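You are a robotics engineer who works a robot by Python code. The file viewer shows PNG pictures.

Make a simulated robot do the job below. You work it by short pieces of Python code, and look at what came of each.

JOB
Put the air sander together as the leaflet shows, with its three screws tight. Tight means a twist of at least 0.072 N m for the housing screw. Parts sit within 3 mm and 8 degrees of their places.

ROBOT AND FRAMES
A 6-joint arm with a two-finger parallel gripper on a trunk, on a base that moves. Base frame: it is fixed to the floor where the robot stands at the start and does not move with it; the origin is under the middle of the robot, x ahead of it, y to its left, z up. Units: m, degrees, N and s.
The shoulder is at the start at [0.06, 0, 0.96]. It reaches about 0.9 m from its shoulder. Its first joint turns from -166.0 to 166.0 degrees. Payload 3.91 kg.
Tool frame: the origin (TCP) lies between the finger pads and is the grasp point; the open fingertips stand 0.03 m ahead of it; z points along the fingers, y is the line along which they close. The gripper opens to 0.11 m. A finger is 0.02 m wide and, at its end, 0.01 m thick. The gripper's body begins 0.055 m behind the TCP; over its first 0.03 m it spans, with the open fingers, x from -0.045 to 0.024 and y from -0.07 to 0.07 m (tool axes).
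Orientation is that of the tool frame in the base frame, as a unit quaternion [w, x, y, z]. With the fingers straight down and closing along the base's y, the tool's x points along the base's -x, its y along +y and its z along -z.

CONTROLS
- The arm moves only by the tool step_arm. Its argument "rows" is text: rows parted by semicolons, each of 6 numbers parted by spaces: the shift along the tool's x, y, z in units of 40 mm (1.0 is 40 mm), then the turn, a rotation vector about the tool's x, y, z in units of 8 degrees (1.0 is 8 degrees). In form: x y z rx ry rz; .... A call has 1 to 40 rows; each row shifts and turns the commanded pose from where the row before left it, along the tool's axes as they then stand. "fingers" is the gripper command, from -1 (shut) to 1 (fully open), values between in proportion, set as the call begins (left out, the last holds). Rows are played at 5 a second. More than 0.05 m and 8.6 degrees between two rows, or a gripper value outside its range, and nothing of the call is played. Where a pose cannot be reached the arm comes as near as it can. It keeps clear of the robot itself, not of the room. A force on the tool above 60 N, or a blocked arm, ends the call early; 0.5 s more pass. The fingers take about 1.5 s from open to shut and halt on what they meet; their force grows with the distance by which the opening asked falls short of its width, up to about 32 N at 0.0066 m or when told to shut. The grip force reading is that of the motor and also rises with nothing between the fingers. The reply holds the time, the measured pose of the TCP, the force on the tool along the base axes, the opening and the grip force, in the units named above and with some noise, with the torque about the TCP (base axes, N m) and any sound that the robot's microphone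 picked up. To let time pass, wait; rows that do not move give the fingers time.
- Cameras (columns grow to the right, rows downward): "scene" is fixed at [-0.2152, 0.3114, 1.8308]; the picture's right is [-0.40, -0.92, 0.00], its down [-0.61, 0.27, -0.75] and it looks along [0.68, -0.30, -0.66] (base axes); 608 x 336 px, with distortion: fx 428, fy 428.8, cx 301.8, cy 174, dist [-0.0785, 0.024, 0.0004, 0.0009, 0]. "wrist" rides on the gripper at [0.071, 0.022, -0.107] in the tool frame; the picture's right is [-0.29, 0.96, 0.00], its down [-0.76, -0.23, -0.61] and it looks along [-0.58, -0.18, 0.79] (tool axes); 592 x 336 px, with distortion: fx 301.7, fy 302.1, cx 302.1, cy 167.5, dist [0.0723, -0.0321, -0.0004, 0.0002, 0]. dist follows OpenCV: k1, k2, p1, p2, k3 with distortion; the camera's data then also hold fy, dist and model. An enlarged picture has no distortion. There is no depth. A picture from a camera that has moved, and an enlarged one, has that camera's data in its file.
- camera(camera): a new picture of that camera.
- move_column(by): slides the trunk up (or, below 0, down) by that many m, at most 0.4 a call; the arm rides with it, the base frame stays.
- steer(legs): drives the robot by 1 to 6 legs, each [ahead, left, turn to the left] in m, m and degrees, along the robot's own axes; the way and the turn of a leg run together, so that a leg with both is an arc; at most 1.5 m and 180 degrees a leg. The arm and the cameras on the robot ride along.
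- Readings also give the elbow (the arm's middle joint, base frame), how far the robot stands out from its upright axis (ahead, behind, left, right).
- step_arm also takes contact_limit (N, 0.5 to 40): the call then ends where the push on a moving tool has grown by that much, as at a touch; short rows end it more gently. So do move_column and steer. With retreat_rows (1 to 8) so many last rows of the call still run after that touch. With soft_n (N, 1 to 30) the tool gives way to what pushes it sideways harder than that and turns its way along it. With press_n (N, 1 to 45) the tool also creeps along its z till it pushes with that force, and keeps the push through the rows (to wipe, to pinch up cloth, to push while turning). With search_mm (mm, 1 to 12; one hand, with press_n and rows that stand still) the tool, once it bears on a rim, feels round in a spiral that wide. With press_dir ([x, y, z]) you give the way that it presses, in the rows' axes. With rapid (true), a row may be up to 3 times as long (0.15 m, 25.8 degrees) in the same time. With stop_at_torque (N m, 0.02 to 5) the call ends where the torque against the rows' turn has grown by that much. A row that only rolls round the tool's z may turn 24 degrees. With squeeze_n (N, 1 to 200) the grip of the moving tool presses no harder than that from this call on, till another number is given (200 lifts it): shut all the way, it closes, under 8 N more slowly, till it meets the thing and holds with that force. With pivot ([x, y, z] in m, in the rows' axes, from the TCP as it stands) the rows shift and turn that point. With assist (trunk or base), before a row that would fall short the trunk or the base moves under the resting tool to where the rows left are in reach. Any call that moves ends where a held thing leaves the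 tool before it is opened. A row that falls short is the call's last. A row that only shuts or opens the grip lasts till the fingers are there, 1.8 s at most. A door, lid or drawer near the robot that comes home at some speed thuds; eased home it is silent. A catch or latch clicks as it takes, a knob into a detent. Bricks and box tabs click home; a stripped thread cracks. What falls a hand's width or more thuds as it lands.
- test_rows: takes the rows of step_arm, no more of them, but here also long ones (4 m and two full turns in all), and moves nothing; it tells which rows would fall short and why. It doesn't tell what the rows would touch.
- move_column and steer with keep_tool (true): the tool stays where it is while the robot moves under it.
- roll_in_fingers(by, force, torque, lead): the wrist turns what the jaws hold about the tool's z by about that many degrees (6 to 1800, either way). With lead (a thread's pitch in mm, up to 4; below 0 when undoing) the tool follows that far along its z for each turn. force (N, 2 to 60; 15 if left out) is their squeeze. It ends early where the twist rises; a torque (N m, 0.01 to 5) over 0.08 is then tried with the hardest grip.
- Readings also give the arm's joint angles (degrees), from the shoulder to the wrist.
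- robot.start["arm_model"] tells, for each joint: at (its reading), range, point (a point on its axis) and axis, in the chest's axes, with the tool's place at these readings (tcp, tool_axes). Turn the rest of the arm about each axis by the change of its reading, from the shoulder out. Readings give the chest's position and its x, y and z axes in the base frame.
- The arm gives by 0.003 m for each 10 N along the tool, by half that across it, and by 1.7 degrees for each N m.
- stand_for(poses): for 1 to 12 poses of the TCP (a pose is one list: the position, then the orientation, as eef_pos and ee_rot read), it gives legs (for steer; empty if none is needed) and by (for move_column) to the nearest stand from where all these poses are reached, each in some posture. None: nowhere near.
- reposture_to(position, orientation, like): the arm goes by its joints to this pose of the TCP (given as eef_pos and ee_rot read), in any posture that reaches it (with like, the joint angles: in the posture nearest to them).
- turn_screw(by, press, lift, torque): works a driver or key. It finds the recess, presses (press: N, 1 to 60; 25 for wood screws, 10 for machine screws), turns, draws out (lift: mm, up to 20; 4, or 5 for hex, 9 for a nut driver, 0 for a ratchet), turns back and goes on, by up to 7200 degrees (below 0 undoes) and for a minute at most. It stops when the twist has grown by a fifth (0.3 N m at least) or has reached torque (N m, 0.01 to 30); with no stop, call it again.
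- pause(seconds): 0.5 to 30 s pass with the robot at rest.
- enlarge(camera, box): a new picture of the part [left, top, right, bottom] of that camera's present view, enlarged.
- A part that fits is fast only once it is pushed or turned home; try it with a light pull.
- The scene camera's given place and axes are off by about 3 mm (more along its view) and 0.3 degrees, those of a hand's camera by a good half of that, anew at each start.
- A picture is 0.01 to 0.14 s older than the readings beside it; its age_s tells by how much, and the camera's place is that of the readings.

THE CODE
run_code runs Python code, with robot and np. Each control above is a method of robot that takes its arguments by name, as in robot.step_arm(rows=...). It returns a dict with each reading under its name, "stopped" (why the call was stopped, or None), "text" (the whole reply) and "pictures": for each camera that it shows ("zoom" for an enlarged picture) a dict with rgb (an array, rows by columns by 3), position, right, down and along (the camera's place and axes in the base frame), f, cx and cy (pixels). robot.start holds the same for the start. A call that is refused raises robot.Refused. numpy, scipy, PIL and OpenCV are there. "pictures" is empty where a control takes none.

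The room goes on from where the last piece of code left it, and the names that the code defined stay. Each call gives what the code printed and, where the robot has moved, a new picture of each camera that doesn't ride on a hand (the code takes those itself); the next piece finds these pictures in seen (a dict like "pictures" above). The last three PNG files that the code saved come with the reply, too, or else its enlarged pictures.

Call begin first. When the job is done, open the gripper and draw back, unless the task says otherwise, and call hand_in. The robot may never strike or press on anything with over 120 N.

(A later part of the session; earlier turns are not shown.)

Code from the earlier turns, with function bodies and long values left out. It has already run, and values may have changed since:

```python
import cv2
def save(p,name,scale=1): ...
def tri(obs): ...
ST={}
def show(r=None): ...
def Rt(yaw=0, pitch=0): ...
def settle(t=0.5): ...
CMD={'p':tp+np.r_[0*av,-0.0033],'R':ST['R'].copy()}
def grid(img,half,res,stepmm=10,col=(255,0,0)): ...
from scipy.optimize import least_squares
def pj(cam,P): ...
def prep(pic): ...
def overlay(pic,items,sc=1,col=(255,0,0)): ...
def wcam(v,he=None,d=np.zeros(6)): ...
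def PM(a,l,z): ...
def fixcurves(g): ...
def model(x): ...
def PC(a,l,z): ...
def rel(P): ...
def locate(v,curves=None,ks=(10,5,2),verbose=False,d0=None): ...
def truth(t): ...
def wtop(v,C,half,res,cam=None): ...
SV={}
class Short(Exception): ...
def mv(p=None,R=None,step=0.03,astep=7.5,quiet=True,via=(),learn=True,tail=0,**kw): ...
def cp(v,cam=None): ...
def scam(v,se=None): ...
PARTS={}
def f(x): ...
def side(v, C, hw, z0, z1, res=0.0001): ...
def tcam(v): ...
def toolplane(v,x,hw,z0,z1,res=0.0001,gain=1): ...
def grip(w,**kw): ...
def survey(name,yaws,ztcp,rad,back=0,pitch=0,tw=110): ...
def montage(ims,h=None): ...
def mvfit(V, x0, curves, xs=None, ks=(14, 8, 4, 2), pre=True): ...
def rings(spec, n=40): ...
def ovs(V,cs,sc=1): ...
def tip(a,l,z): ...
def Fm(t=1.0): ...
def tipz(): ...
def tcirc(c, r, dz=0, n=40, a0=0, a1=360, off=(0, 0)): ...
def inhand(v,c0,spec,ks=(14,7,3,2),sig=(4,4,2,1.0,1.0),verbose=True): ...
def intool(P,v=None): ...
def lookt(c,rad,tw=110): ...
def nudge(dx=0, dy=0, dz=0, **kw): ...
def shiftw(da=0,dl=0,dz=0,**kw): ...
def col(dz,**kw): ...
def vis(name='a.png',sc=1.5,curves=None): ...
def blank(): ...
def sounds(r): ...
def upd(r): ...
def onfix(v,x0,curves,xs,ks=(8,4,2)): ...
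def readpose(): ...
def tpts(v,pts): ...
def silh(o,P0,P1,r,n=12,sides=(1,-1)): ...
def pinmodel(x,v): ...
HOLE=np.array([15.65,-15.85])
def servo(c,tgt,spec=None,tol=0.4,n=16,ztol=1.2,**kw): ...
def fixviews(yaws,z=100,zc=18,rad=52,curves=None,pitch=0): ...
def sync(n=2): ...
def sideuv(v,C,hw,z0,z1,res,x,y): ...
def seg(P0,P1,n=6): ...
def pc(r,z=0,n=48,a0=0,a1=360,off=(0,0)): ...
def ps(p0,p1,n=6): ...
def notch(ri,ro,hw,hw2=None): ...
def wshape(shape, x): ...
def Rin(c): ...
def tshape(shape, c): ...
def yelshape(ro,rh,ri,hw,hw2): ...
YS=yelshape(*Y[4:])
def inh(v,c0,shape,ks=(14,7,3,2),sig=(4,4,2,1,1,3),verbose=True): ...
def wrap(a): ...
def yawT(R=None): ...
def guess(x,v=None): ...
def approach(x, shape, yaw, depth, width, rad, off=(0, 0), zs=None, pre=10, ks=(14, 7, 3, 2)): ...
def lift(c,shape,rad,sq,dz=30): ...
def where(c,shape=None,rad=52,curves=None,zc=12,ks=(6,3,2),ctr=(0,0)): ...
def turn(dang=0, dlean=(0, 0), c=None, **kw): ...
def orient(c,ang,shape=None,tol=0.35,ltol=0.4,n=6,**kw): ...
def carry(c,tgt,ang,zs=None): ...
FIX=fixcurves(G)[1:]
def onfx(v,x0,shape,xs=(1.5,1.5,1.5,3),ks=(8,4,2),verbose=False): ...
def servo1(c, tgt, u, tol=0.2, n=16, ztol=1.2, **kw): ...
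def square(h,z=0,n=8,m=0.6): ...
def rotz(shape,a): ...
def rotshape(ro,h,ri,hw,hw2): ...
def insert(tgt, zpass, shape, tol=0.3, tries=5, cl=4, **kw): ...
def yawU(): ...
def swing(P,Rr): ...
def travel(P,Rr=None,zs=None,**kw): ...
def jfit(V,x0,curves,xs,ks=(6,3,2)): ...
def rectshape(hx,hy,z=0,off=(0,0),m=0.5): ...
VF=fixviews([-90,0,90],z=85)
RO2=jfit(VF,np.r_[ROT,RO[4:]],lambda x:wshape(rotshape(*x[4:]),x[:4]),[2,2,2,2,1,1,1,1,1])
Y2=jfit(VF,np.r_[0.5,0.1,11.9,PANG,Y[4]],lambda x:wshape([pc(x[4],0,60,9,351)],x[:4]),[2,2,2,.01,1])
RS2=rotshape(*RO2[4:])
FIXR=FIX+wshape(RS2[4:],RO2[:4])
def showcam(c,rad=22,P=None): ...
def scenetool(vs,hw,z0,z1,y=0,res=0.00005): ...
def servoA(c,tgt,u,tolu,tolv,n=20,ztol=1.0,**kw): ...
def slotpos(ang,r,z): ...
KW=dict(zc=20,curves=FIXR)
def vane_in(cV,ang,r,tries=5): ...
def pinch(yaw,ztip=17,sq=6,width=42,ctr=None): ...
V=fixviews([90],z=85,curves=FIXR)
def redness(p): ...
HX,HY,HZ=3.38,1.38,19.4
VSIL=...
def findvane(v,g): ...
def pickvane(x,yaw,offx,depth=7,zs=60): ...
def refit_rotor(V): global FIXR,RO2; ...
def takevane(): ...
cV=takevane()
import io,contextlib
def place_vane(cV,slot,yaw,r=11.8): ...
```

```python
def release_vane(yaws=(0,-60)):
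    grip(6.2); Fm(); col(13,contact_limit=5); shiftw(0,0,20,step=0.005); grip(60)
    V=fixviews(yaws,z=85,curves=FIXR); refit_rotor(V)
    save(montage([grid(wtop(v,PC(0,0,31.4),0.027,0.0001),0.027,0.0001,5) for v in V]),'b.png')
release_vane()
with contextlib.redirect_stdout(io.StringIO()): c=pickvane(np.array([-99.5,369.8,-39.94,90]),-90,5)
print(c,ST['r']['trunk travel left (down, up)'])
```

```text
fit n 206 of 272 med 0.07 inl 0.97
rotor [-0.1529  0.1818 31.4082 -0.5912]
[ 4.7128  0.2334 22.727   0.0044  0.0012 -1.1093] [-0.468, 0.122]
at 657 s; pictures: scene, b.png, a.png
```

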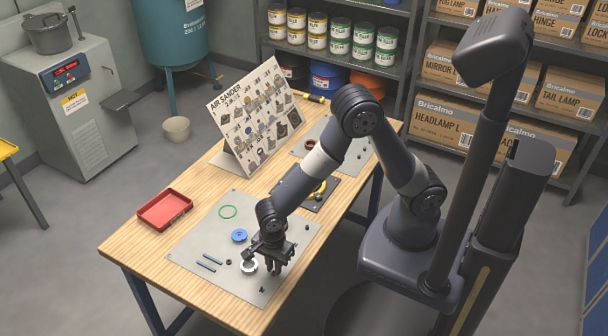

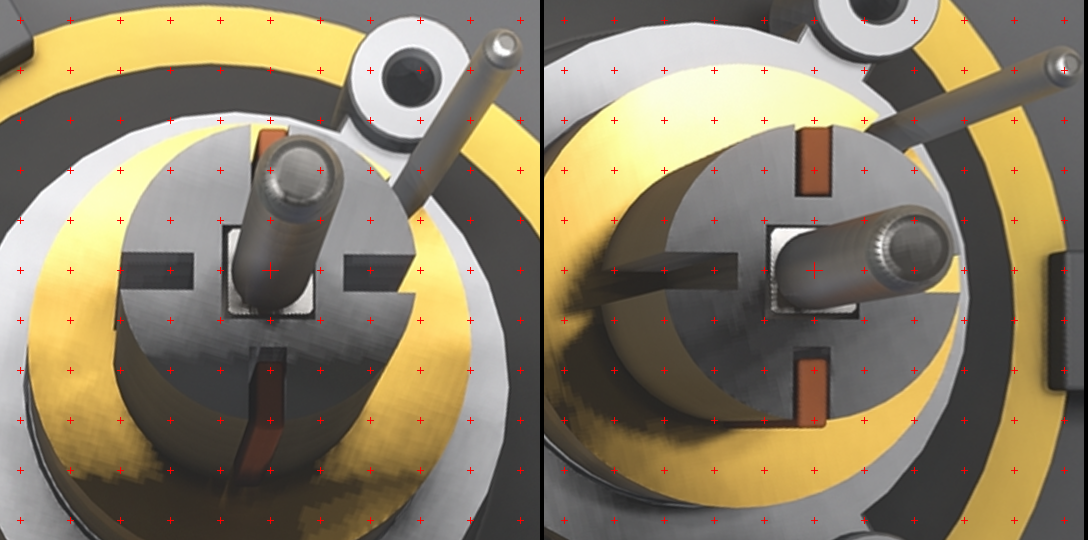

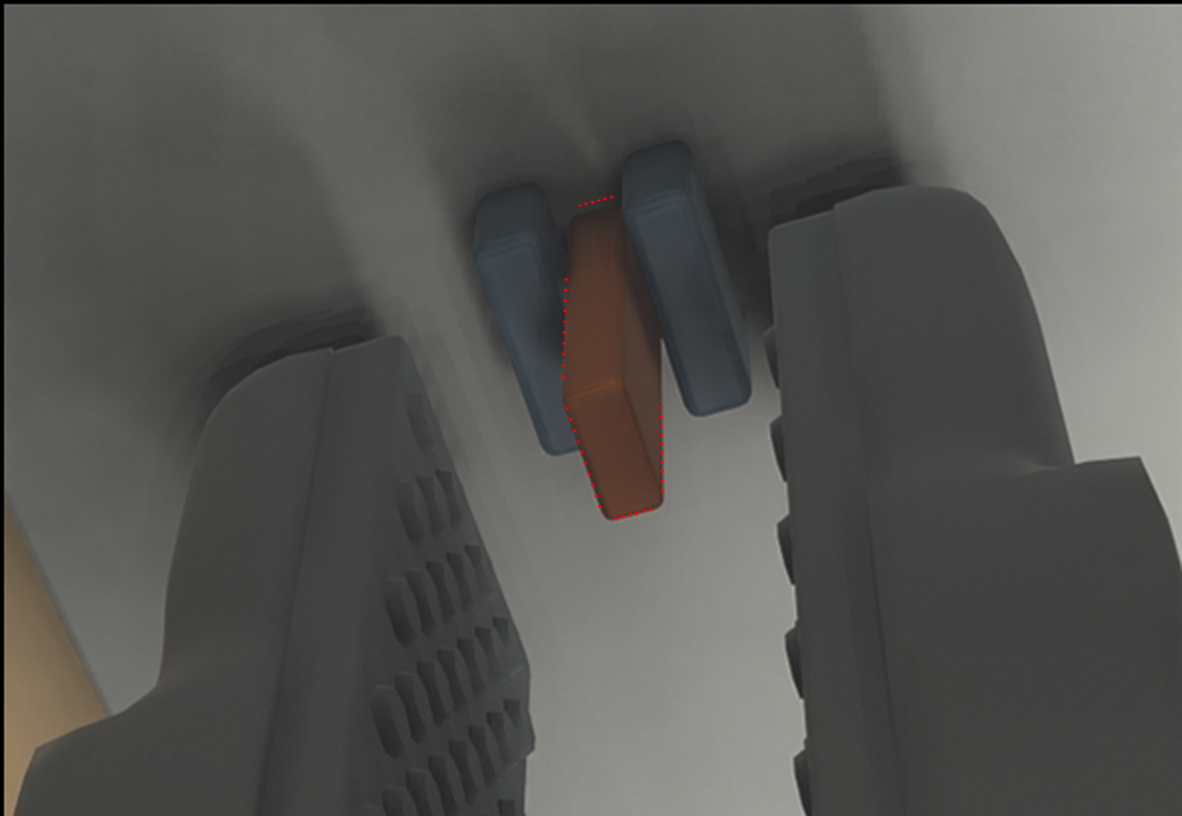

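```python
cV=takevane(); print(cV)
assert abs(cV[0]-c[0])<1 and abs(cV[2]-41.7)<1.5
upd(robot.move_column(by=-0.06,keep_tool=True)); sync()
cV[2]=(cV[2]+c[2]+19.2)/2
place_vane(cV,90,90)
```

```text
[-0.22  0.11  0.02]
p [0.4824 0.0852 0.8821] yaw -52.98 tilt [-0.05 -0.1 ] F [0.4, 0.2, -0.2] M [-0.01, -0.01, -0.04] w 0.0021 gf 13.7 stop None
finger -12.0 9.6 vane up 1.6 8.5 low 1.55 8.55
tip 30.7 bottom 42.6
[ 5.05  0.25 42.1   0.    0.    0.  ]
part [-0.44 12.06 43.42] ang -90.76 lean [-0.19  0.1 ] c [ 5.05  0.25 42.01  0.    0.    0.  ] d [ 0.  -0.1  0.4] F [ 0.1 -0.4 -0.3]
7 part [ 0.12 11.99 34.91] ang -90.76 lean [-0.16  0.1 ] c [ 5.05  0.25 42.01  0.    0.    0.  ] d [-0.1  0.1  1.3] F [ 0.1  0.2 -0.1]
part [-0.02 11.98 33.93] ang -90.87 lean [-0.16  0.06] c [ 5.05  0.25 42.01  0.    0.    0.  ] d [ 0.7  0.1 -0. ] F [-0.2  0.3  0.3]
part [ 0.45 11.89 26.75] ang -90.78 lean [-0.24  0.08] c [ 5.05  0.25 42.01  0.    0.    0.  ] d [ 0.6 -1.   0.4] F [-0.2 -0.1 -0.1]
 0
part [-0.1  11.55 20.37] ang -90.83 lean [-0.21  0.06] c [ 5.05  0.25 42.01  0.    0.    0.  ] d [0.5 0.6 0.4] F [-0.  -0.2  0.3]
at 687 s; pictures: scene, a.png
```

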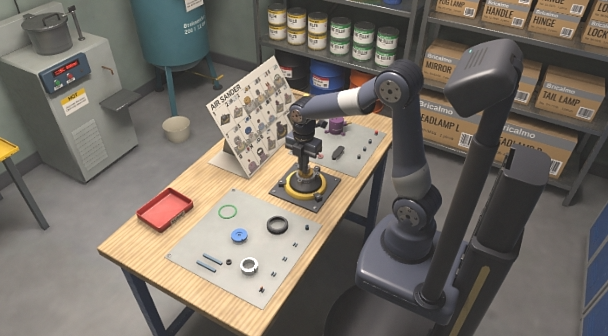

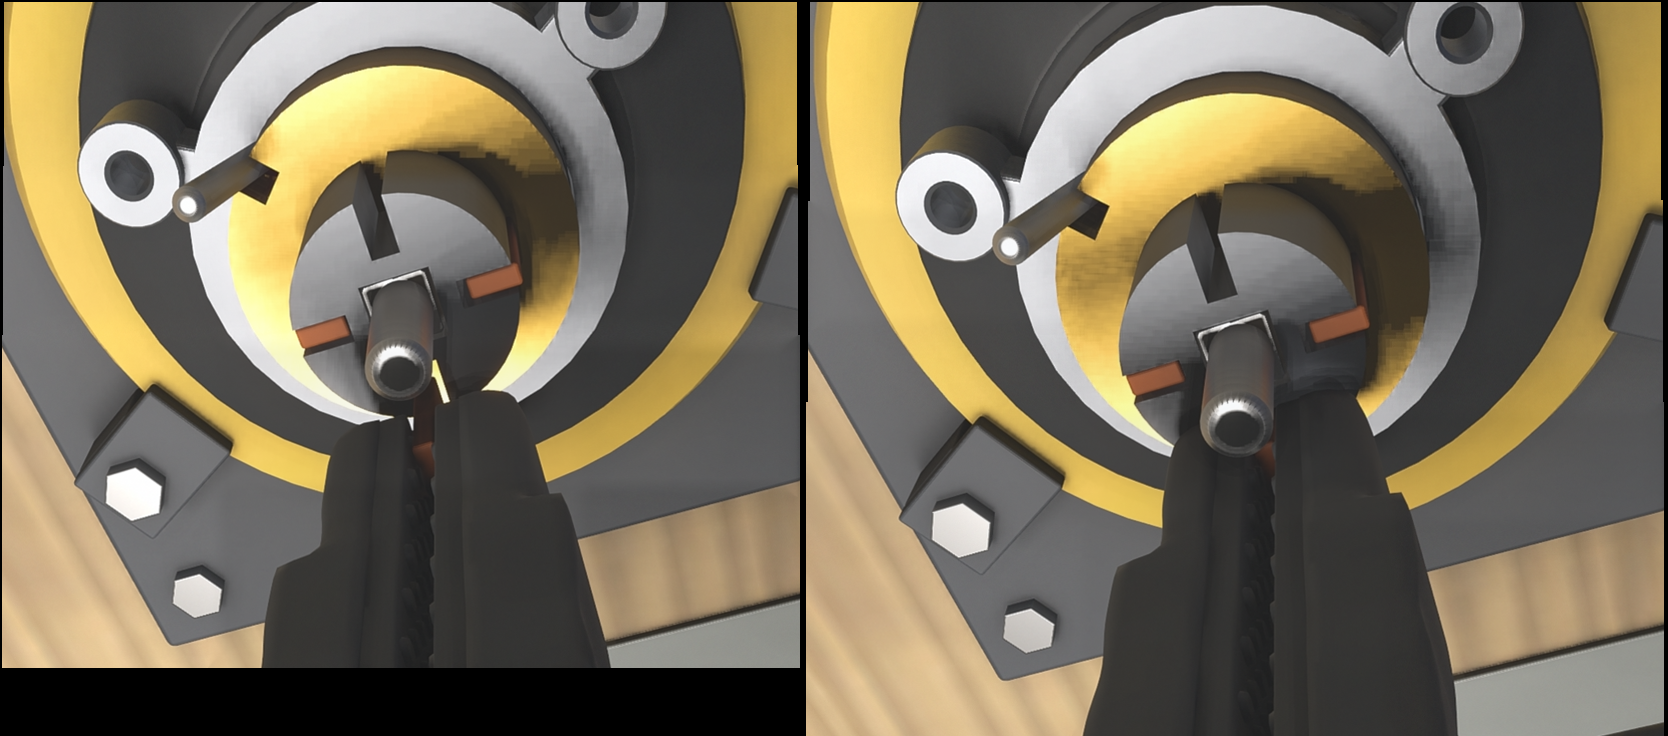

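```python
release_vane((90,20))
with contextlib.redirect_stdout(io.StringIO()): c=pickvane(np.array([-99.5,431.8,-39.94,90]),-90,5)
print(c,ST['r']['trunk travel left (down, up)'])
```

```text
fit n 220 of 272 med 0.08 inl 0.99
rotor [-0.1203  0.2551 31.3448 -0.6358]
[ 4.7416 -0.0638 22.9387  0.0189  0.0061 -0.8383] [-0.419, 0.171]
at 713 s; pictures: scene, b.png, a.png
```

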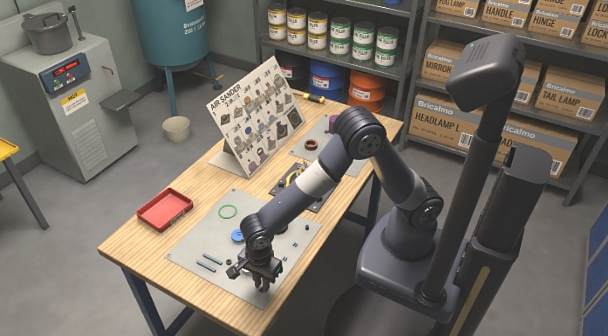

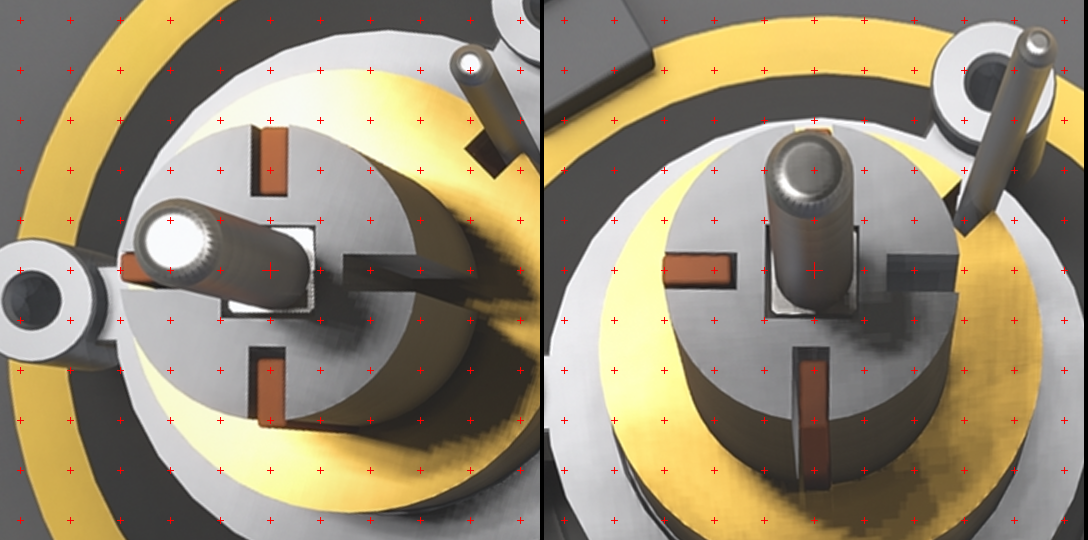

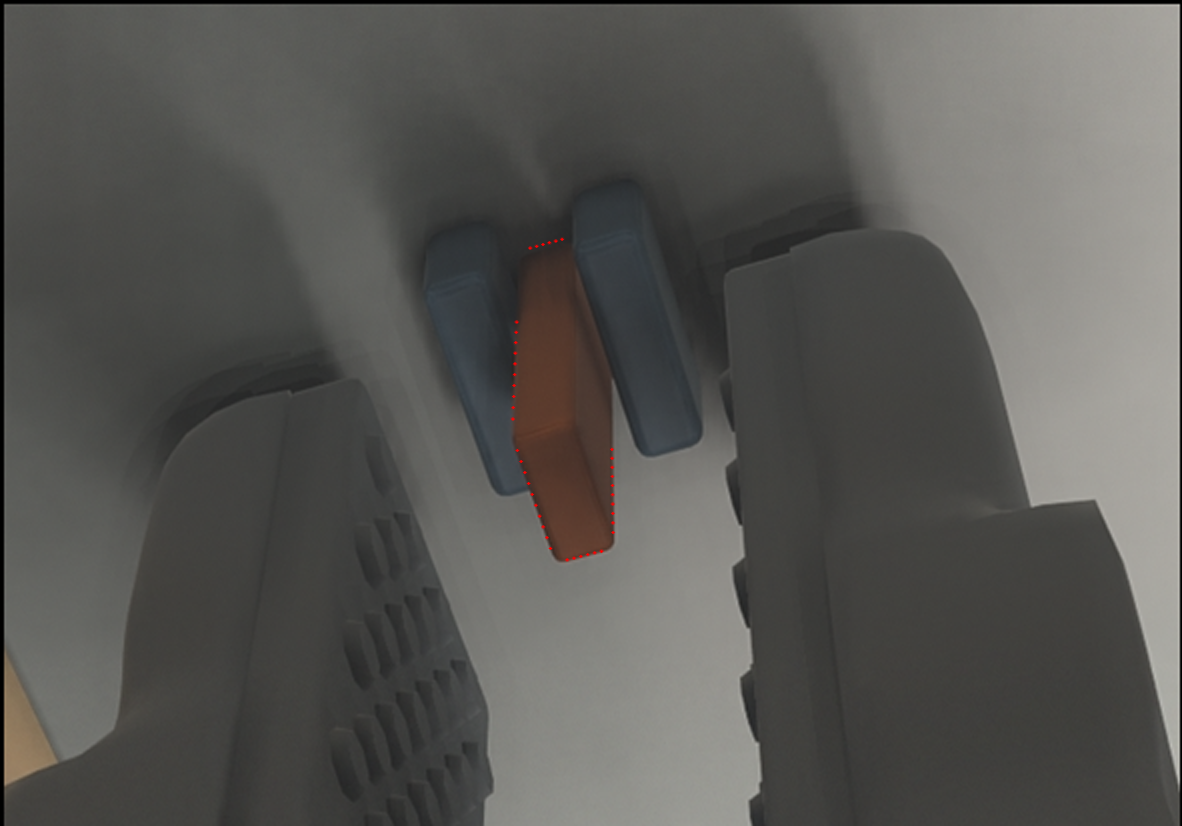

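```python
cV=takevane(); print(cV)
assert abs(cV[0]-c[0])<1 and abs(cV[2]-41.7)<1.5
cV[2]=(cV[2]+c[2]+19.2)/2
place_vane(cV,-90,-90)
```

```text
[ 0.06 -0.16  0.83]
p [0.4442 0.1342 0.8819] yaw -52.98 tilt [0.2  0.15] F [0.3, 0.4, -0.1] M [-0.01, 0.0, -0.01] w 0.0024 gf 13.9 stop None
finger -11.0 10.6 vane up 1.5 8.4 low 1.5 8.45
tip 30.8 bottom 42.1
[ 4.975  0.25  41.5    0.     0.     0.   ]
part [ -1.21 -12.28  45.08] ang 89.35 lean [ 0.4 -0. ] c [ 4.97  0.25 41.82  0.    0.    0.  ] d [-0.4  0.9  0.4] F [-0.2 -0.1  0.1]
7 part [  0.01 -12.17  34.  ] ang 89.35 lean [0.42 0.01] c [ 4.97  0.25 41.82  0.    0.    0.  ] d [0.  0.9 0.5] F [0.1 0.  0.2]
part [ -0.36 -11.3   33.45] ang 89.35 lean [0.38 0.05] c [ 4.97  0.25 41.82  0.    0.    0.  ] d [-0.1  0.5  0.5] F [-0.   0.6  0.3]
part [ -0.41 -11.5   26.16] ang 89.33 lean [0.41 0.02] c [ 4.97  0.25 41.82  0.    0.    0.  ] d [0.3 0.2 0.1] F [-0.1  0.4 -0.1]
 0
part [ -0.3  -11.61  20.72] ang 89.38 lean [0.37 0.03] c [ 4.97  0.25 41.82  0.    0.    0.  ] d [-0.2  0.4  1. ] F [ 0.2 -0.1 -0.1]
at 745 s; pictures: scene, a.png
```

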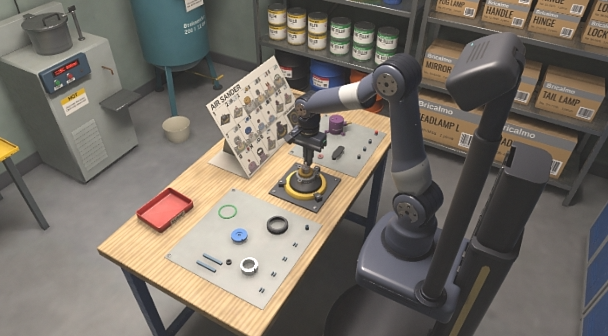

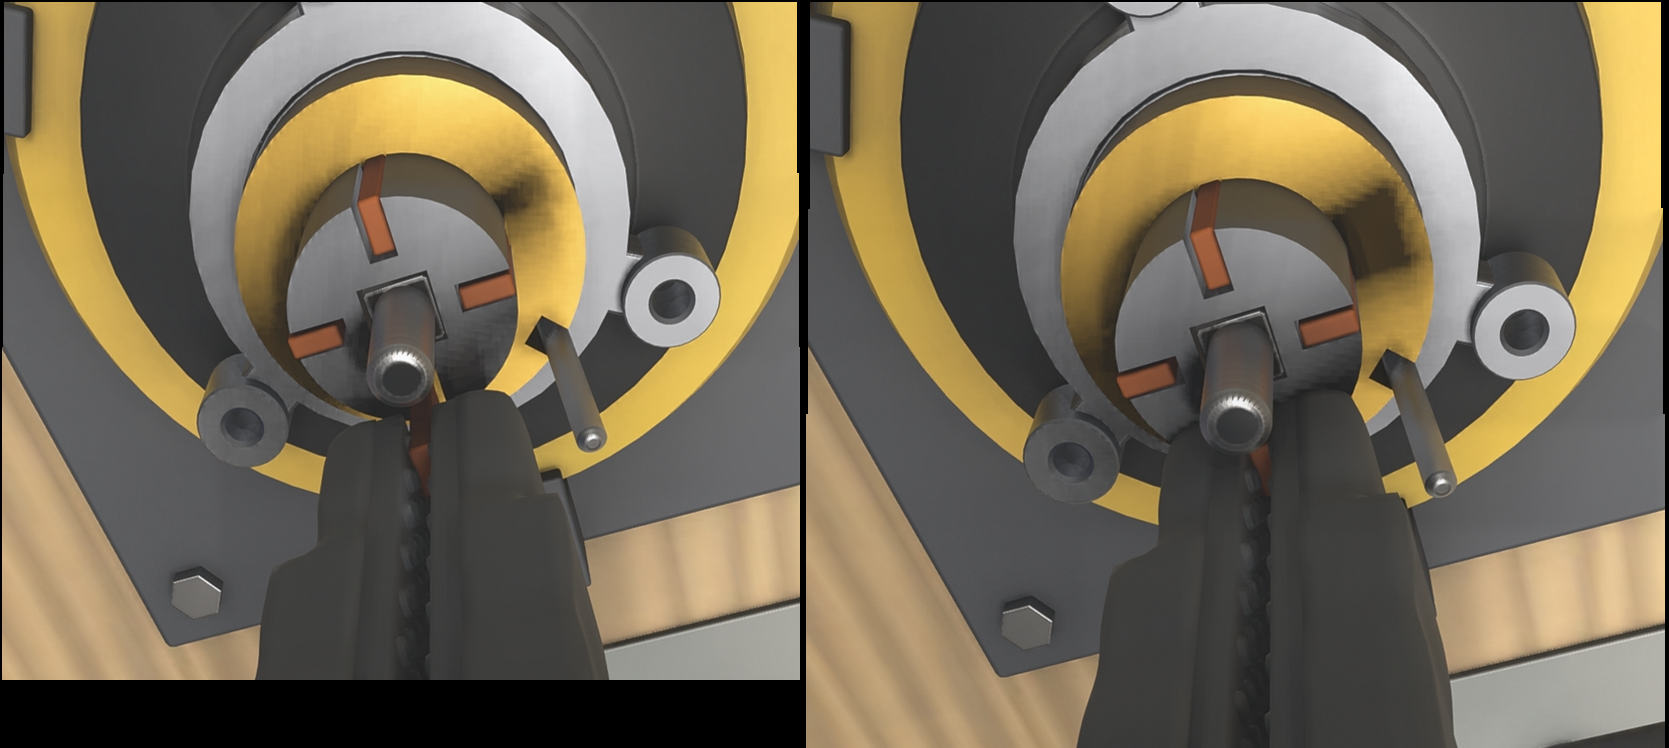

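```python
release_vane((-90,0))
V=fixviews([45,135,-45],z=90,curves=FIXR)
save(montage([side(v,PC(*HOLE,0),10,-5,50,0.0001) for v in V]),'a.png')
```

```text
fit n 196 of 272 med 0.09 inl 0.96
rotor [ 0.0777  0.1989 31.4305 -0.6363]
at 772 s; pictures: scene, b.png, a.png
```

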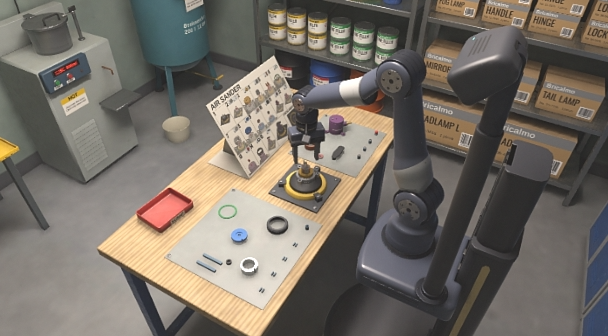

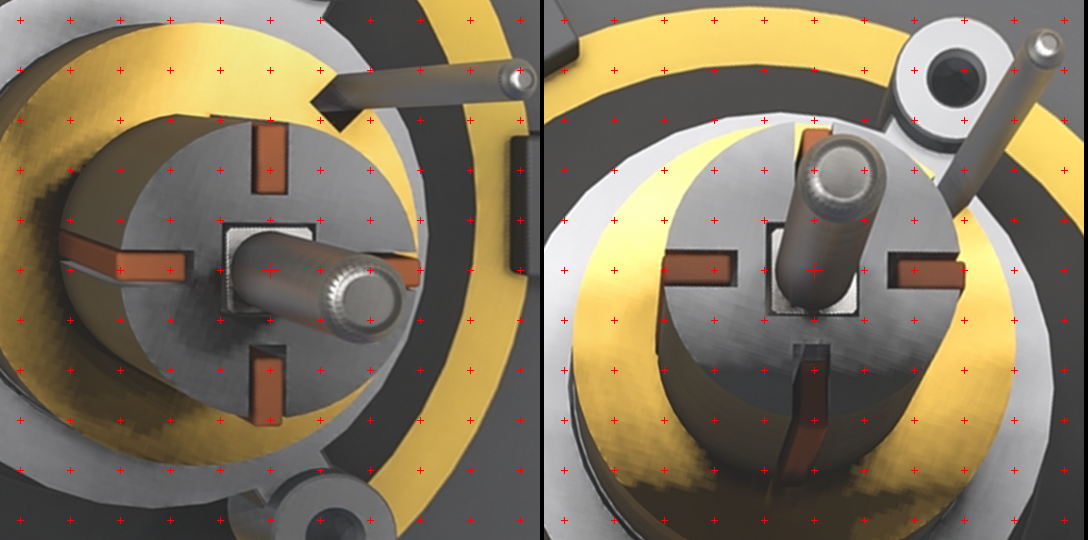

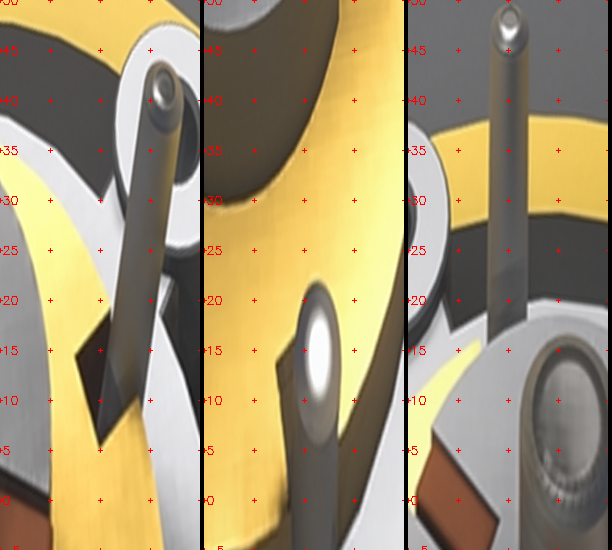

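```python
P,e=tri([sideuv(v,PC(*HOLE,0),10,-5,50,0.0001,x,y) for v,(x,y) in zip(V,[(163,89),(318-204,355),(510-408,17)])]); PIN2=rel(P); print(PIN2,e,np.hypot(*PIN2[:2]),np.degrees(np.arctan2(PIN2[1],PIN2[0])))
save(montage([side(v,PC(*HOLE,0),10,-5,50,0.0001) for v in VF]),'a.png')
```

```text
[ 19.2006 -21.816   37.4225] [0.00019775617393307304, 9.90217950052336e-05, 0.00013945887916750477] 29.0619880368509 -48.64842666591893
at 772 s; pictures: a.png
```

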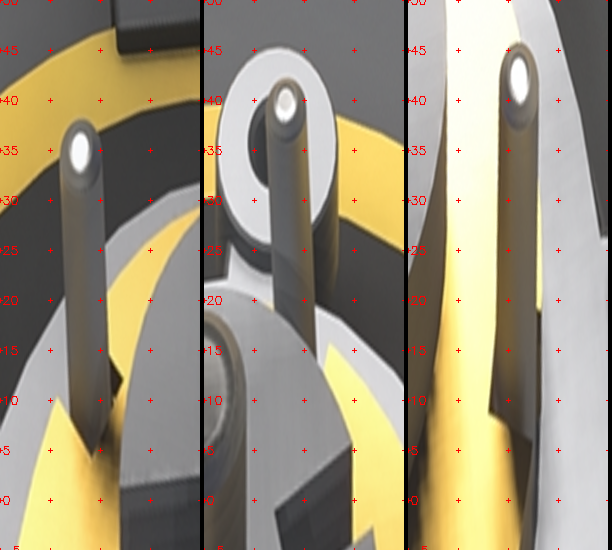

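```python
grip(110)
PARTS['oring']=np.array([164.1,234.2,-57.5]); V=survey('oring',[-60,15,90],55,36)
A=montage([grid(wtop(v,PC(*PARTS['oring']),0.036,0.00014),0.036,0.00014,5) for v in V])
PARTS['cyl']=np.array([-27.6,387,-40.]); V=survey('cyl',[-80,-5,70],55,32)
B=montage([grid(wtop(v,PC(*PARTS['cyl']),0.036,0.00014),0.036,0.00014,5) for v in V])
save(np.vstack([A,B]),'a.png')
```

```text
at 796 s; pictures: scene, a.png
```

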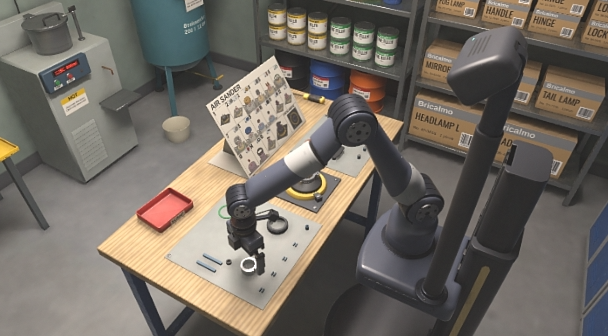

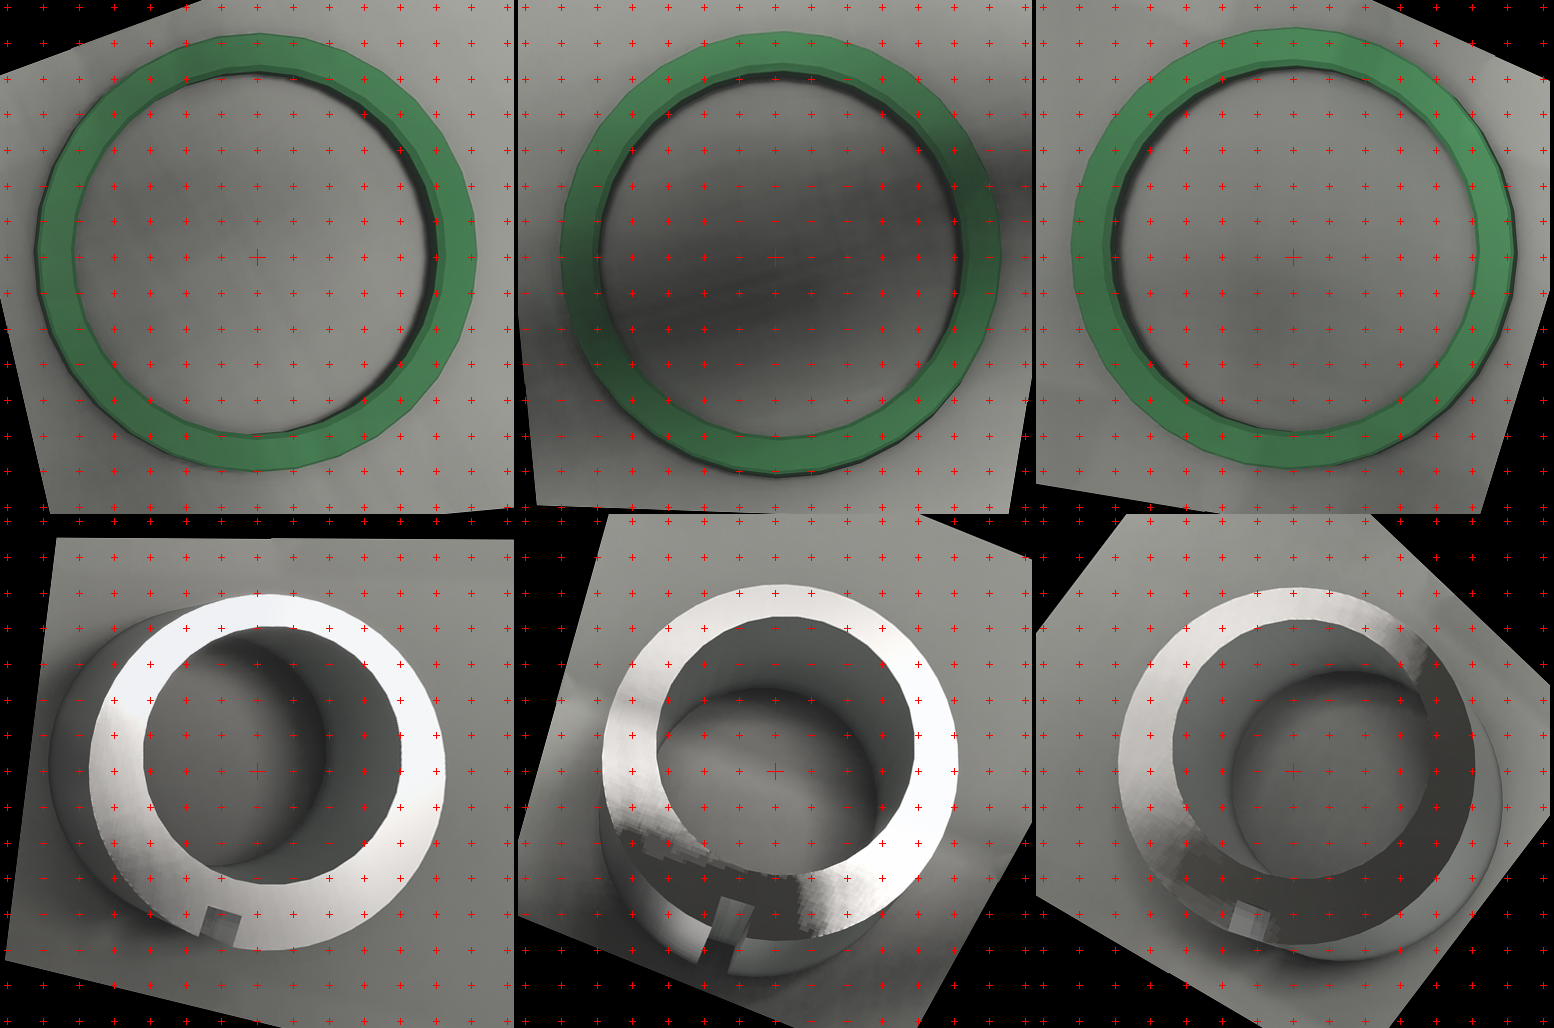

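```python
def cylshape(ro,rb,e,ri,hw): return [pc(ro,0,60,9,351),pc(rb,0,48,off=(-e,0))]+notch(ri,ro,hw)
CY=mvfit(SV['cyl'],[-26.8,386,-39.8,163.5,24.85,18.1,2.5,20.2,2.47],lambda x:wshape(cylshape(*x[4:]),x[:4]),xs=[5,5,5,5,0.02,1,1,1,1]); CS=cylshape(*CY[4:])
def green(p): return (p[...,1]-0.5*(p[...,0]+p[...,2]))/(p.sum(-1)+15)*200
def gshape(ro,ri): return [(*pc(ro,0,64)[:2],'edge'),(*pc(ri,0,64)[:2],'edge')]
GK=mvfit(SV['oring'],[165,234,-57,30.7,26.3],lambda x:wshape(gshape(*x[3:]),np.r_[x[:3],0]),ks=(10,5,2,2))
v=SV['oring'][1]; save(side(v,PC(GK[0]+28,GK[1],0),10,-75,-40,0.00005),'b.png')
YC_=[pc(24.83,0,60,9,351)]
KW=dict(zc=15,curves=FIX)
pinch(44,ztip=6.5,sq=7,width=76,ctr=np.array([-0.25,0.25]))
V=fixviews([45,135,-45],z=90)
Y2[:4]=jfit(V,Y2[:4],lambda x:wshape(YS[:1]+YS[2:],x),[2,2,2,3]); print(Y2)
save(montage([side(v,PC(*HOLE,0),10,-5,50,0.0001) for v in V]),'a.png')
```

```text
fit n 323 of 390 med 0.13 inl 0.99
[-27.14 386.2  -39.23 163.09  24.84  18.03   2.46  20.2    2.49] view shifts [[0.3, 0.5, 0.1], [-0.3, -0.5, 0.2], [-0.0, 0.0, -0.3]]
fit n 272 of 384 med 0.39 inl 0.90
[164.93 233.88 -57.24  30.8   26.25] view shifts [[0.1, -0.0, 0.6], [0.0, 0.5, -0.3], [-0.1, -0.5, -0.4]]
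part [-0.26 -0.73 59.09] ang -135.97 lean [0.17 0.34] c [ 0.   0.2 30.   0.   0.   0. ] d [ 0.6 -0.4  0.5] F [-0.2  0.1 -0.3]
part [0.15 0.92 5.47] ang -135.96 lean [0.12 0.34] c [ 0.   0.2 30.   0.   0.   0. ] d [-0.5  0.3  0.5] F [ 0.1 -0.2 -0. ]
part [-0.9   0.19  7.65] ang -135.98 lean [0.15 0.28] c [ 0.   0.2 30.   0.   0.   0. ] d [ 0.3 -0.1  0.9] F [-0.   0.1  0.1]
part [-0.13  0.44  6.91] ang -135.98 lean [0.19 0.27] c [ 0.   0.2 30.   0.   0.   0. ] d [0.1 0.3 0.7] F [-0.   0.2  0.4]
[-0.39 -0.82  1.23]
p [ 0.7792 -0.1468  0.8981] yaw 81.08 tilt [ 0.15 -0.17] F [-0.1, -1.3, 1.6] M [0.0, 0.01, -0.04] w 0.0499 gf 9.2 stop None
fit n 176 of 246 med 0.12 inl 0.98
[  0.2273   0.2248  11.986  -45.3284  24.828 ]
at 830 s; pictures: scene, b.png, a.png
```

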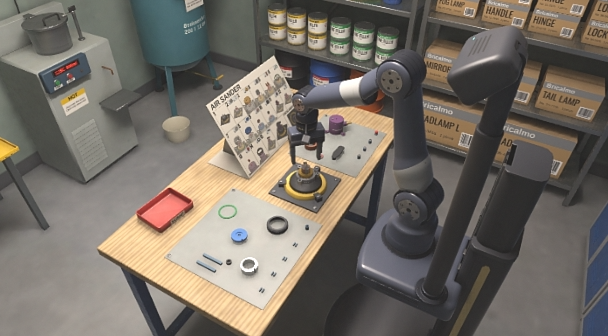

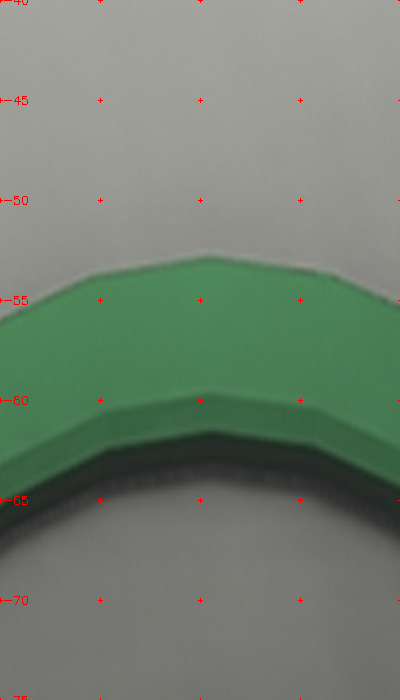

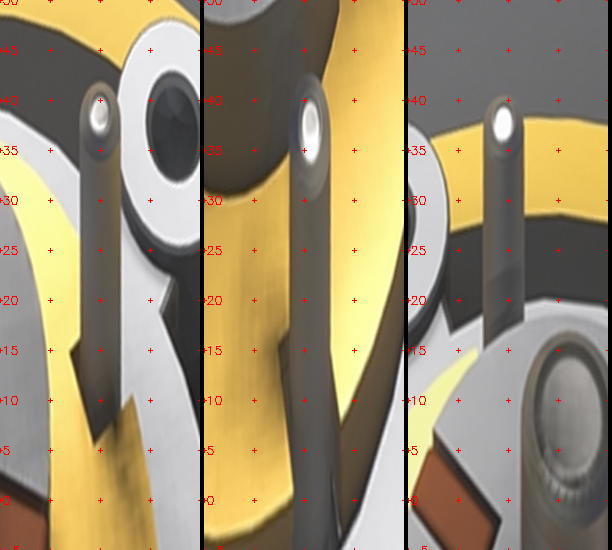

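```python
P,e=tri([sideuv(v,PC(*HOLE,0),10,-5,50,0.0001,x,y) for v,(x,y) in zip(V,[(100,116),(310-204,133),(503-408,123)])]); PIN=rel(P); print(PIN,np.hypot(*PIN[:2]),np.degrees(np.arctan2(PIN[1],PIN[0])))
GS=[pc(30.8,0,64),pc(26.25,0,64)]
c=approach(np.r_[GK[:3],0],GS,0,-1.5,72,36,zs=80,ks=(14,7,2,2))
r=col(-6,contact_limit=2); F=Fm(); print(F,tipz())
if F[2]<1.2: shiftw(0,0,-1.1); F=Fm(); print(F,tipz())
v=lookt([0,0,28],36); c=inh(v,np.r_[c[:2],28.3,0,0,c[5]],GS,ks=(10,5,2,2)); print(c); save(overlay(v,v['items'],1.3),'a.png')
```

```text
[ 16.2391 -15.7731  37.2611] 22.638447473538932 -44.16590928451144
fit n 49 of 128 med 0.30 inl 0.84
[   0.67    0.95   40.86    0.5    -1.12 -179.88]
fit n 44 of 128 med 0.39 inl 0.93
[   0.23   -0.37   31.38    0.53   -1.22 -179.87] tip [163.9 233.9 -56.2] F [0.19, 0.3, -0.18]
>> ['stopped: the force on the tool changed by as much as was asked; the commanded pose is now the measured one']
STOP the force on the tool changed by as much as was asked; the commanded pose is now the measured one
[0.42 0.04 0.22] [164.8937 234.3326 -58.5444]
[-1.16 -0.65  2.85] [165.3765 233.7019 -58.1702]
fit n 49 of 128 med 0.50 inl 0.84
[   0.347     0.2023   28.6111   -0.4291    0.881  -179.9143]
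at 841 s; pictures: scene, a.png
```

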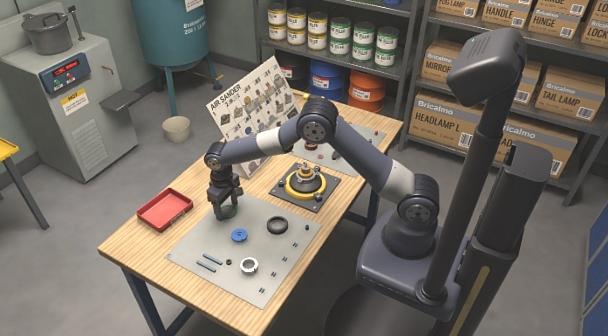

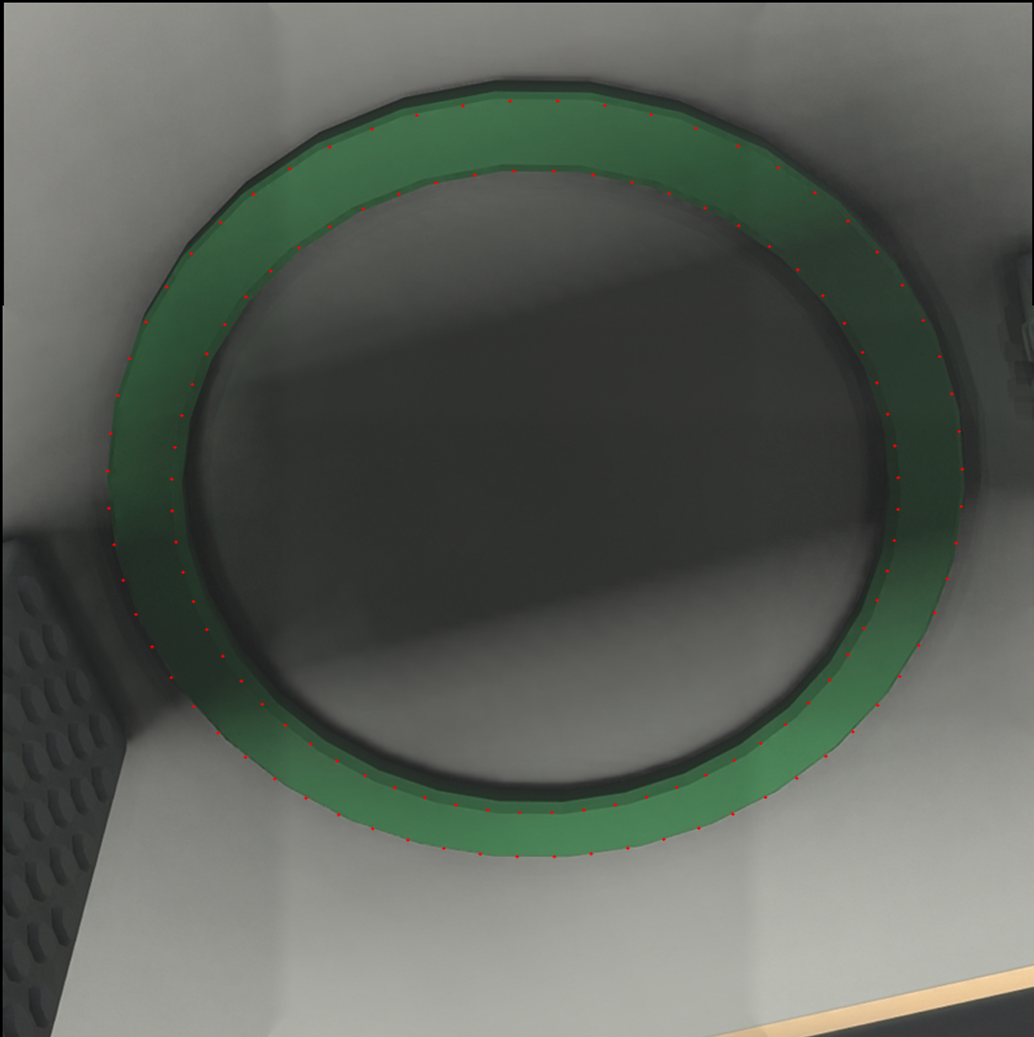

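```python
def grn(p): return p[...,1]-0.5*(p[...,0]+p[...,2])
def gshape(ro,ri,dz): return [(*pc(ro,dz,64)[:2],grn),(*pc(ri,-0.8,64)[:2],grn)]
GK=mvfit(SV['oring'],[165,234,-57.2,30.95,25.45,-0.5],lambda x:wshape(gshape(*x[3:]),np.r_[x[:3],0]),ks=(8,5,3,2),xs=[5,5,5,1,1,0.3]); GS=gshape(*GK[3:])
c=inh(v,c,GS,ks=(6,4,2)); print(c)
c=lift(c,GS,36,18,dz=25)
```

```text
fit n 296 of 384 med 0.17 inl 1.00
[164.94 233.86 -57.03  30.83  25.55  -0.48] view shifts [[0.1, -0.0, 0.7], [0.0, 0.5, -0.3], [-0.1, -0.5, -0.4]]
fit n 76 of 128 med 0.18 inl 1.00
[   0.5996    0.3507   28.4415   -0.0466   -0.066  -179.9149]
p [0.771  0.14   0.8328] yaw 36.83 tilt [-0.11 -0.04] F [-0.3, 0.4, 2.4] M [0.03, 0.02, -0.03] w 0.0612 gf 15.6 stop None
fit n 49 of 128 med 0.17 inl 1.00
[   0.65    0.11   28.49   -0.     -0.18 -179.91] w 0.0612 F [0.46, 0.08, -0.28]
at 845 s; pictures: scene, a.png
```

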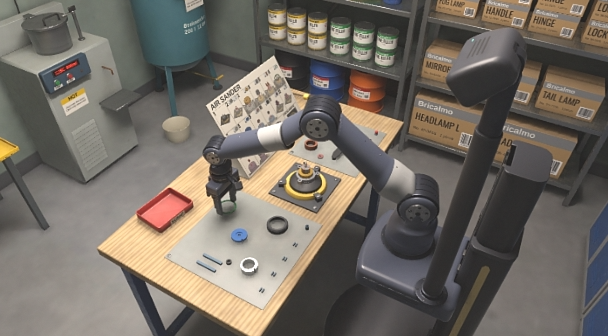

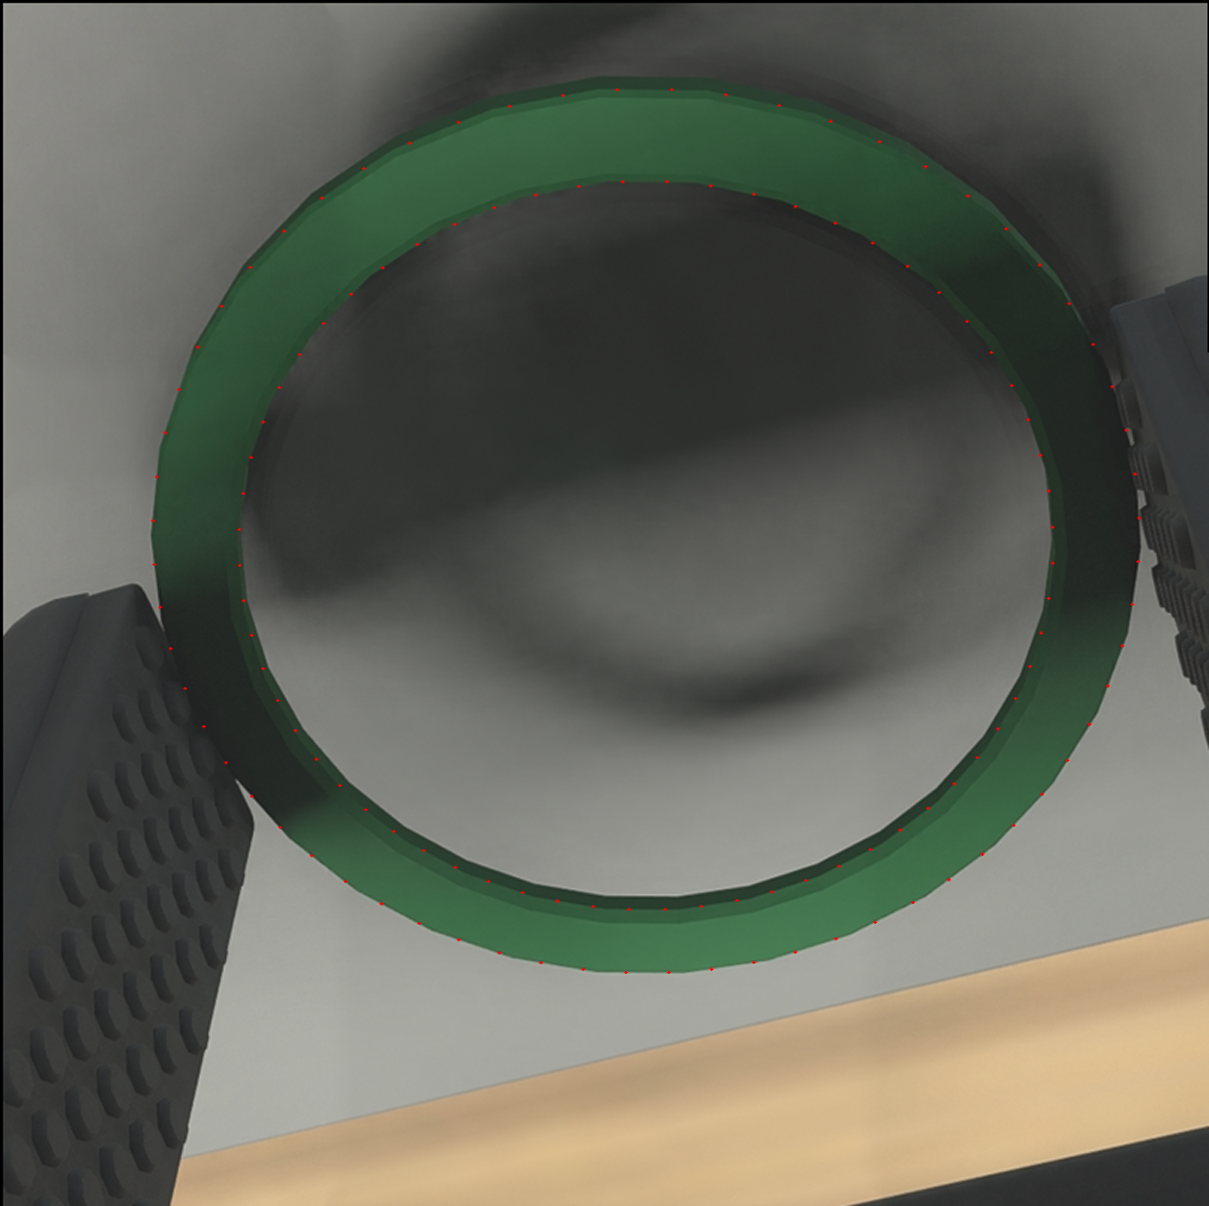

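```python
KW=dict(zc=15,curves=FIX+wshape([pc(24.83,0,60,9,351)],Y2[:4]),rad=56)
carry(c,[2,-2,60],-30+c[5]+180,zs=110); w=where(c,GS,**KW)
orient(ST['c'],None,GS,**KW); w=ST['w']
shiftw(2-w[0],-2-w[1],22-w[2],contact_limit=3,step=0.004); w=where(ST['c'],GS,**KW); vis(sc=1.2,curves=KW['curves'])
```

```text
part [ 1.48 -2.26 59.59] ang -29.76 lean [-0.21  0.09] c [   0.65    0.06   28.55   -0.08   -0.26 -179.91] d [0.7 0.4 0.2] F [-0.1 -0.2  0. ]
part [ 2.7  -1.79 21.69] ang -29.71 lean [-0.06 -0.13] c [   0.71    0.11   28.4    -0.03   -0.06 -179.92] d [ 0.4 -0.7  1.2] F [ 0.3 -0.1  0.1]
at 854 s; pictures: scene, a.png
```

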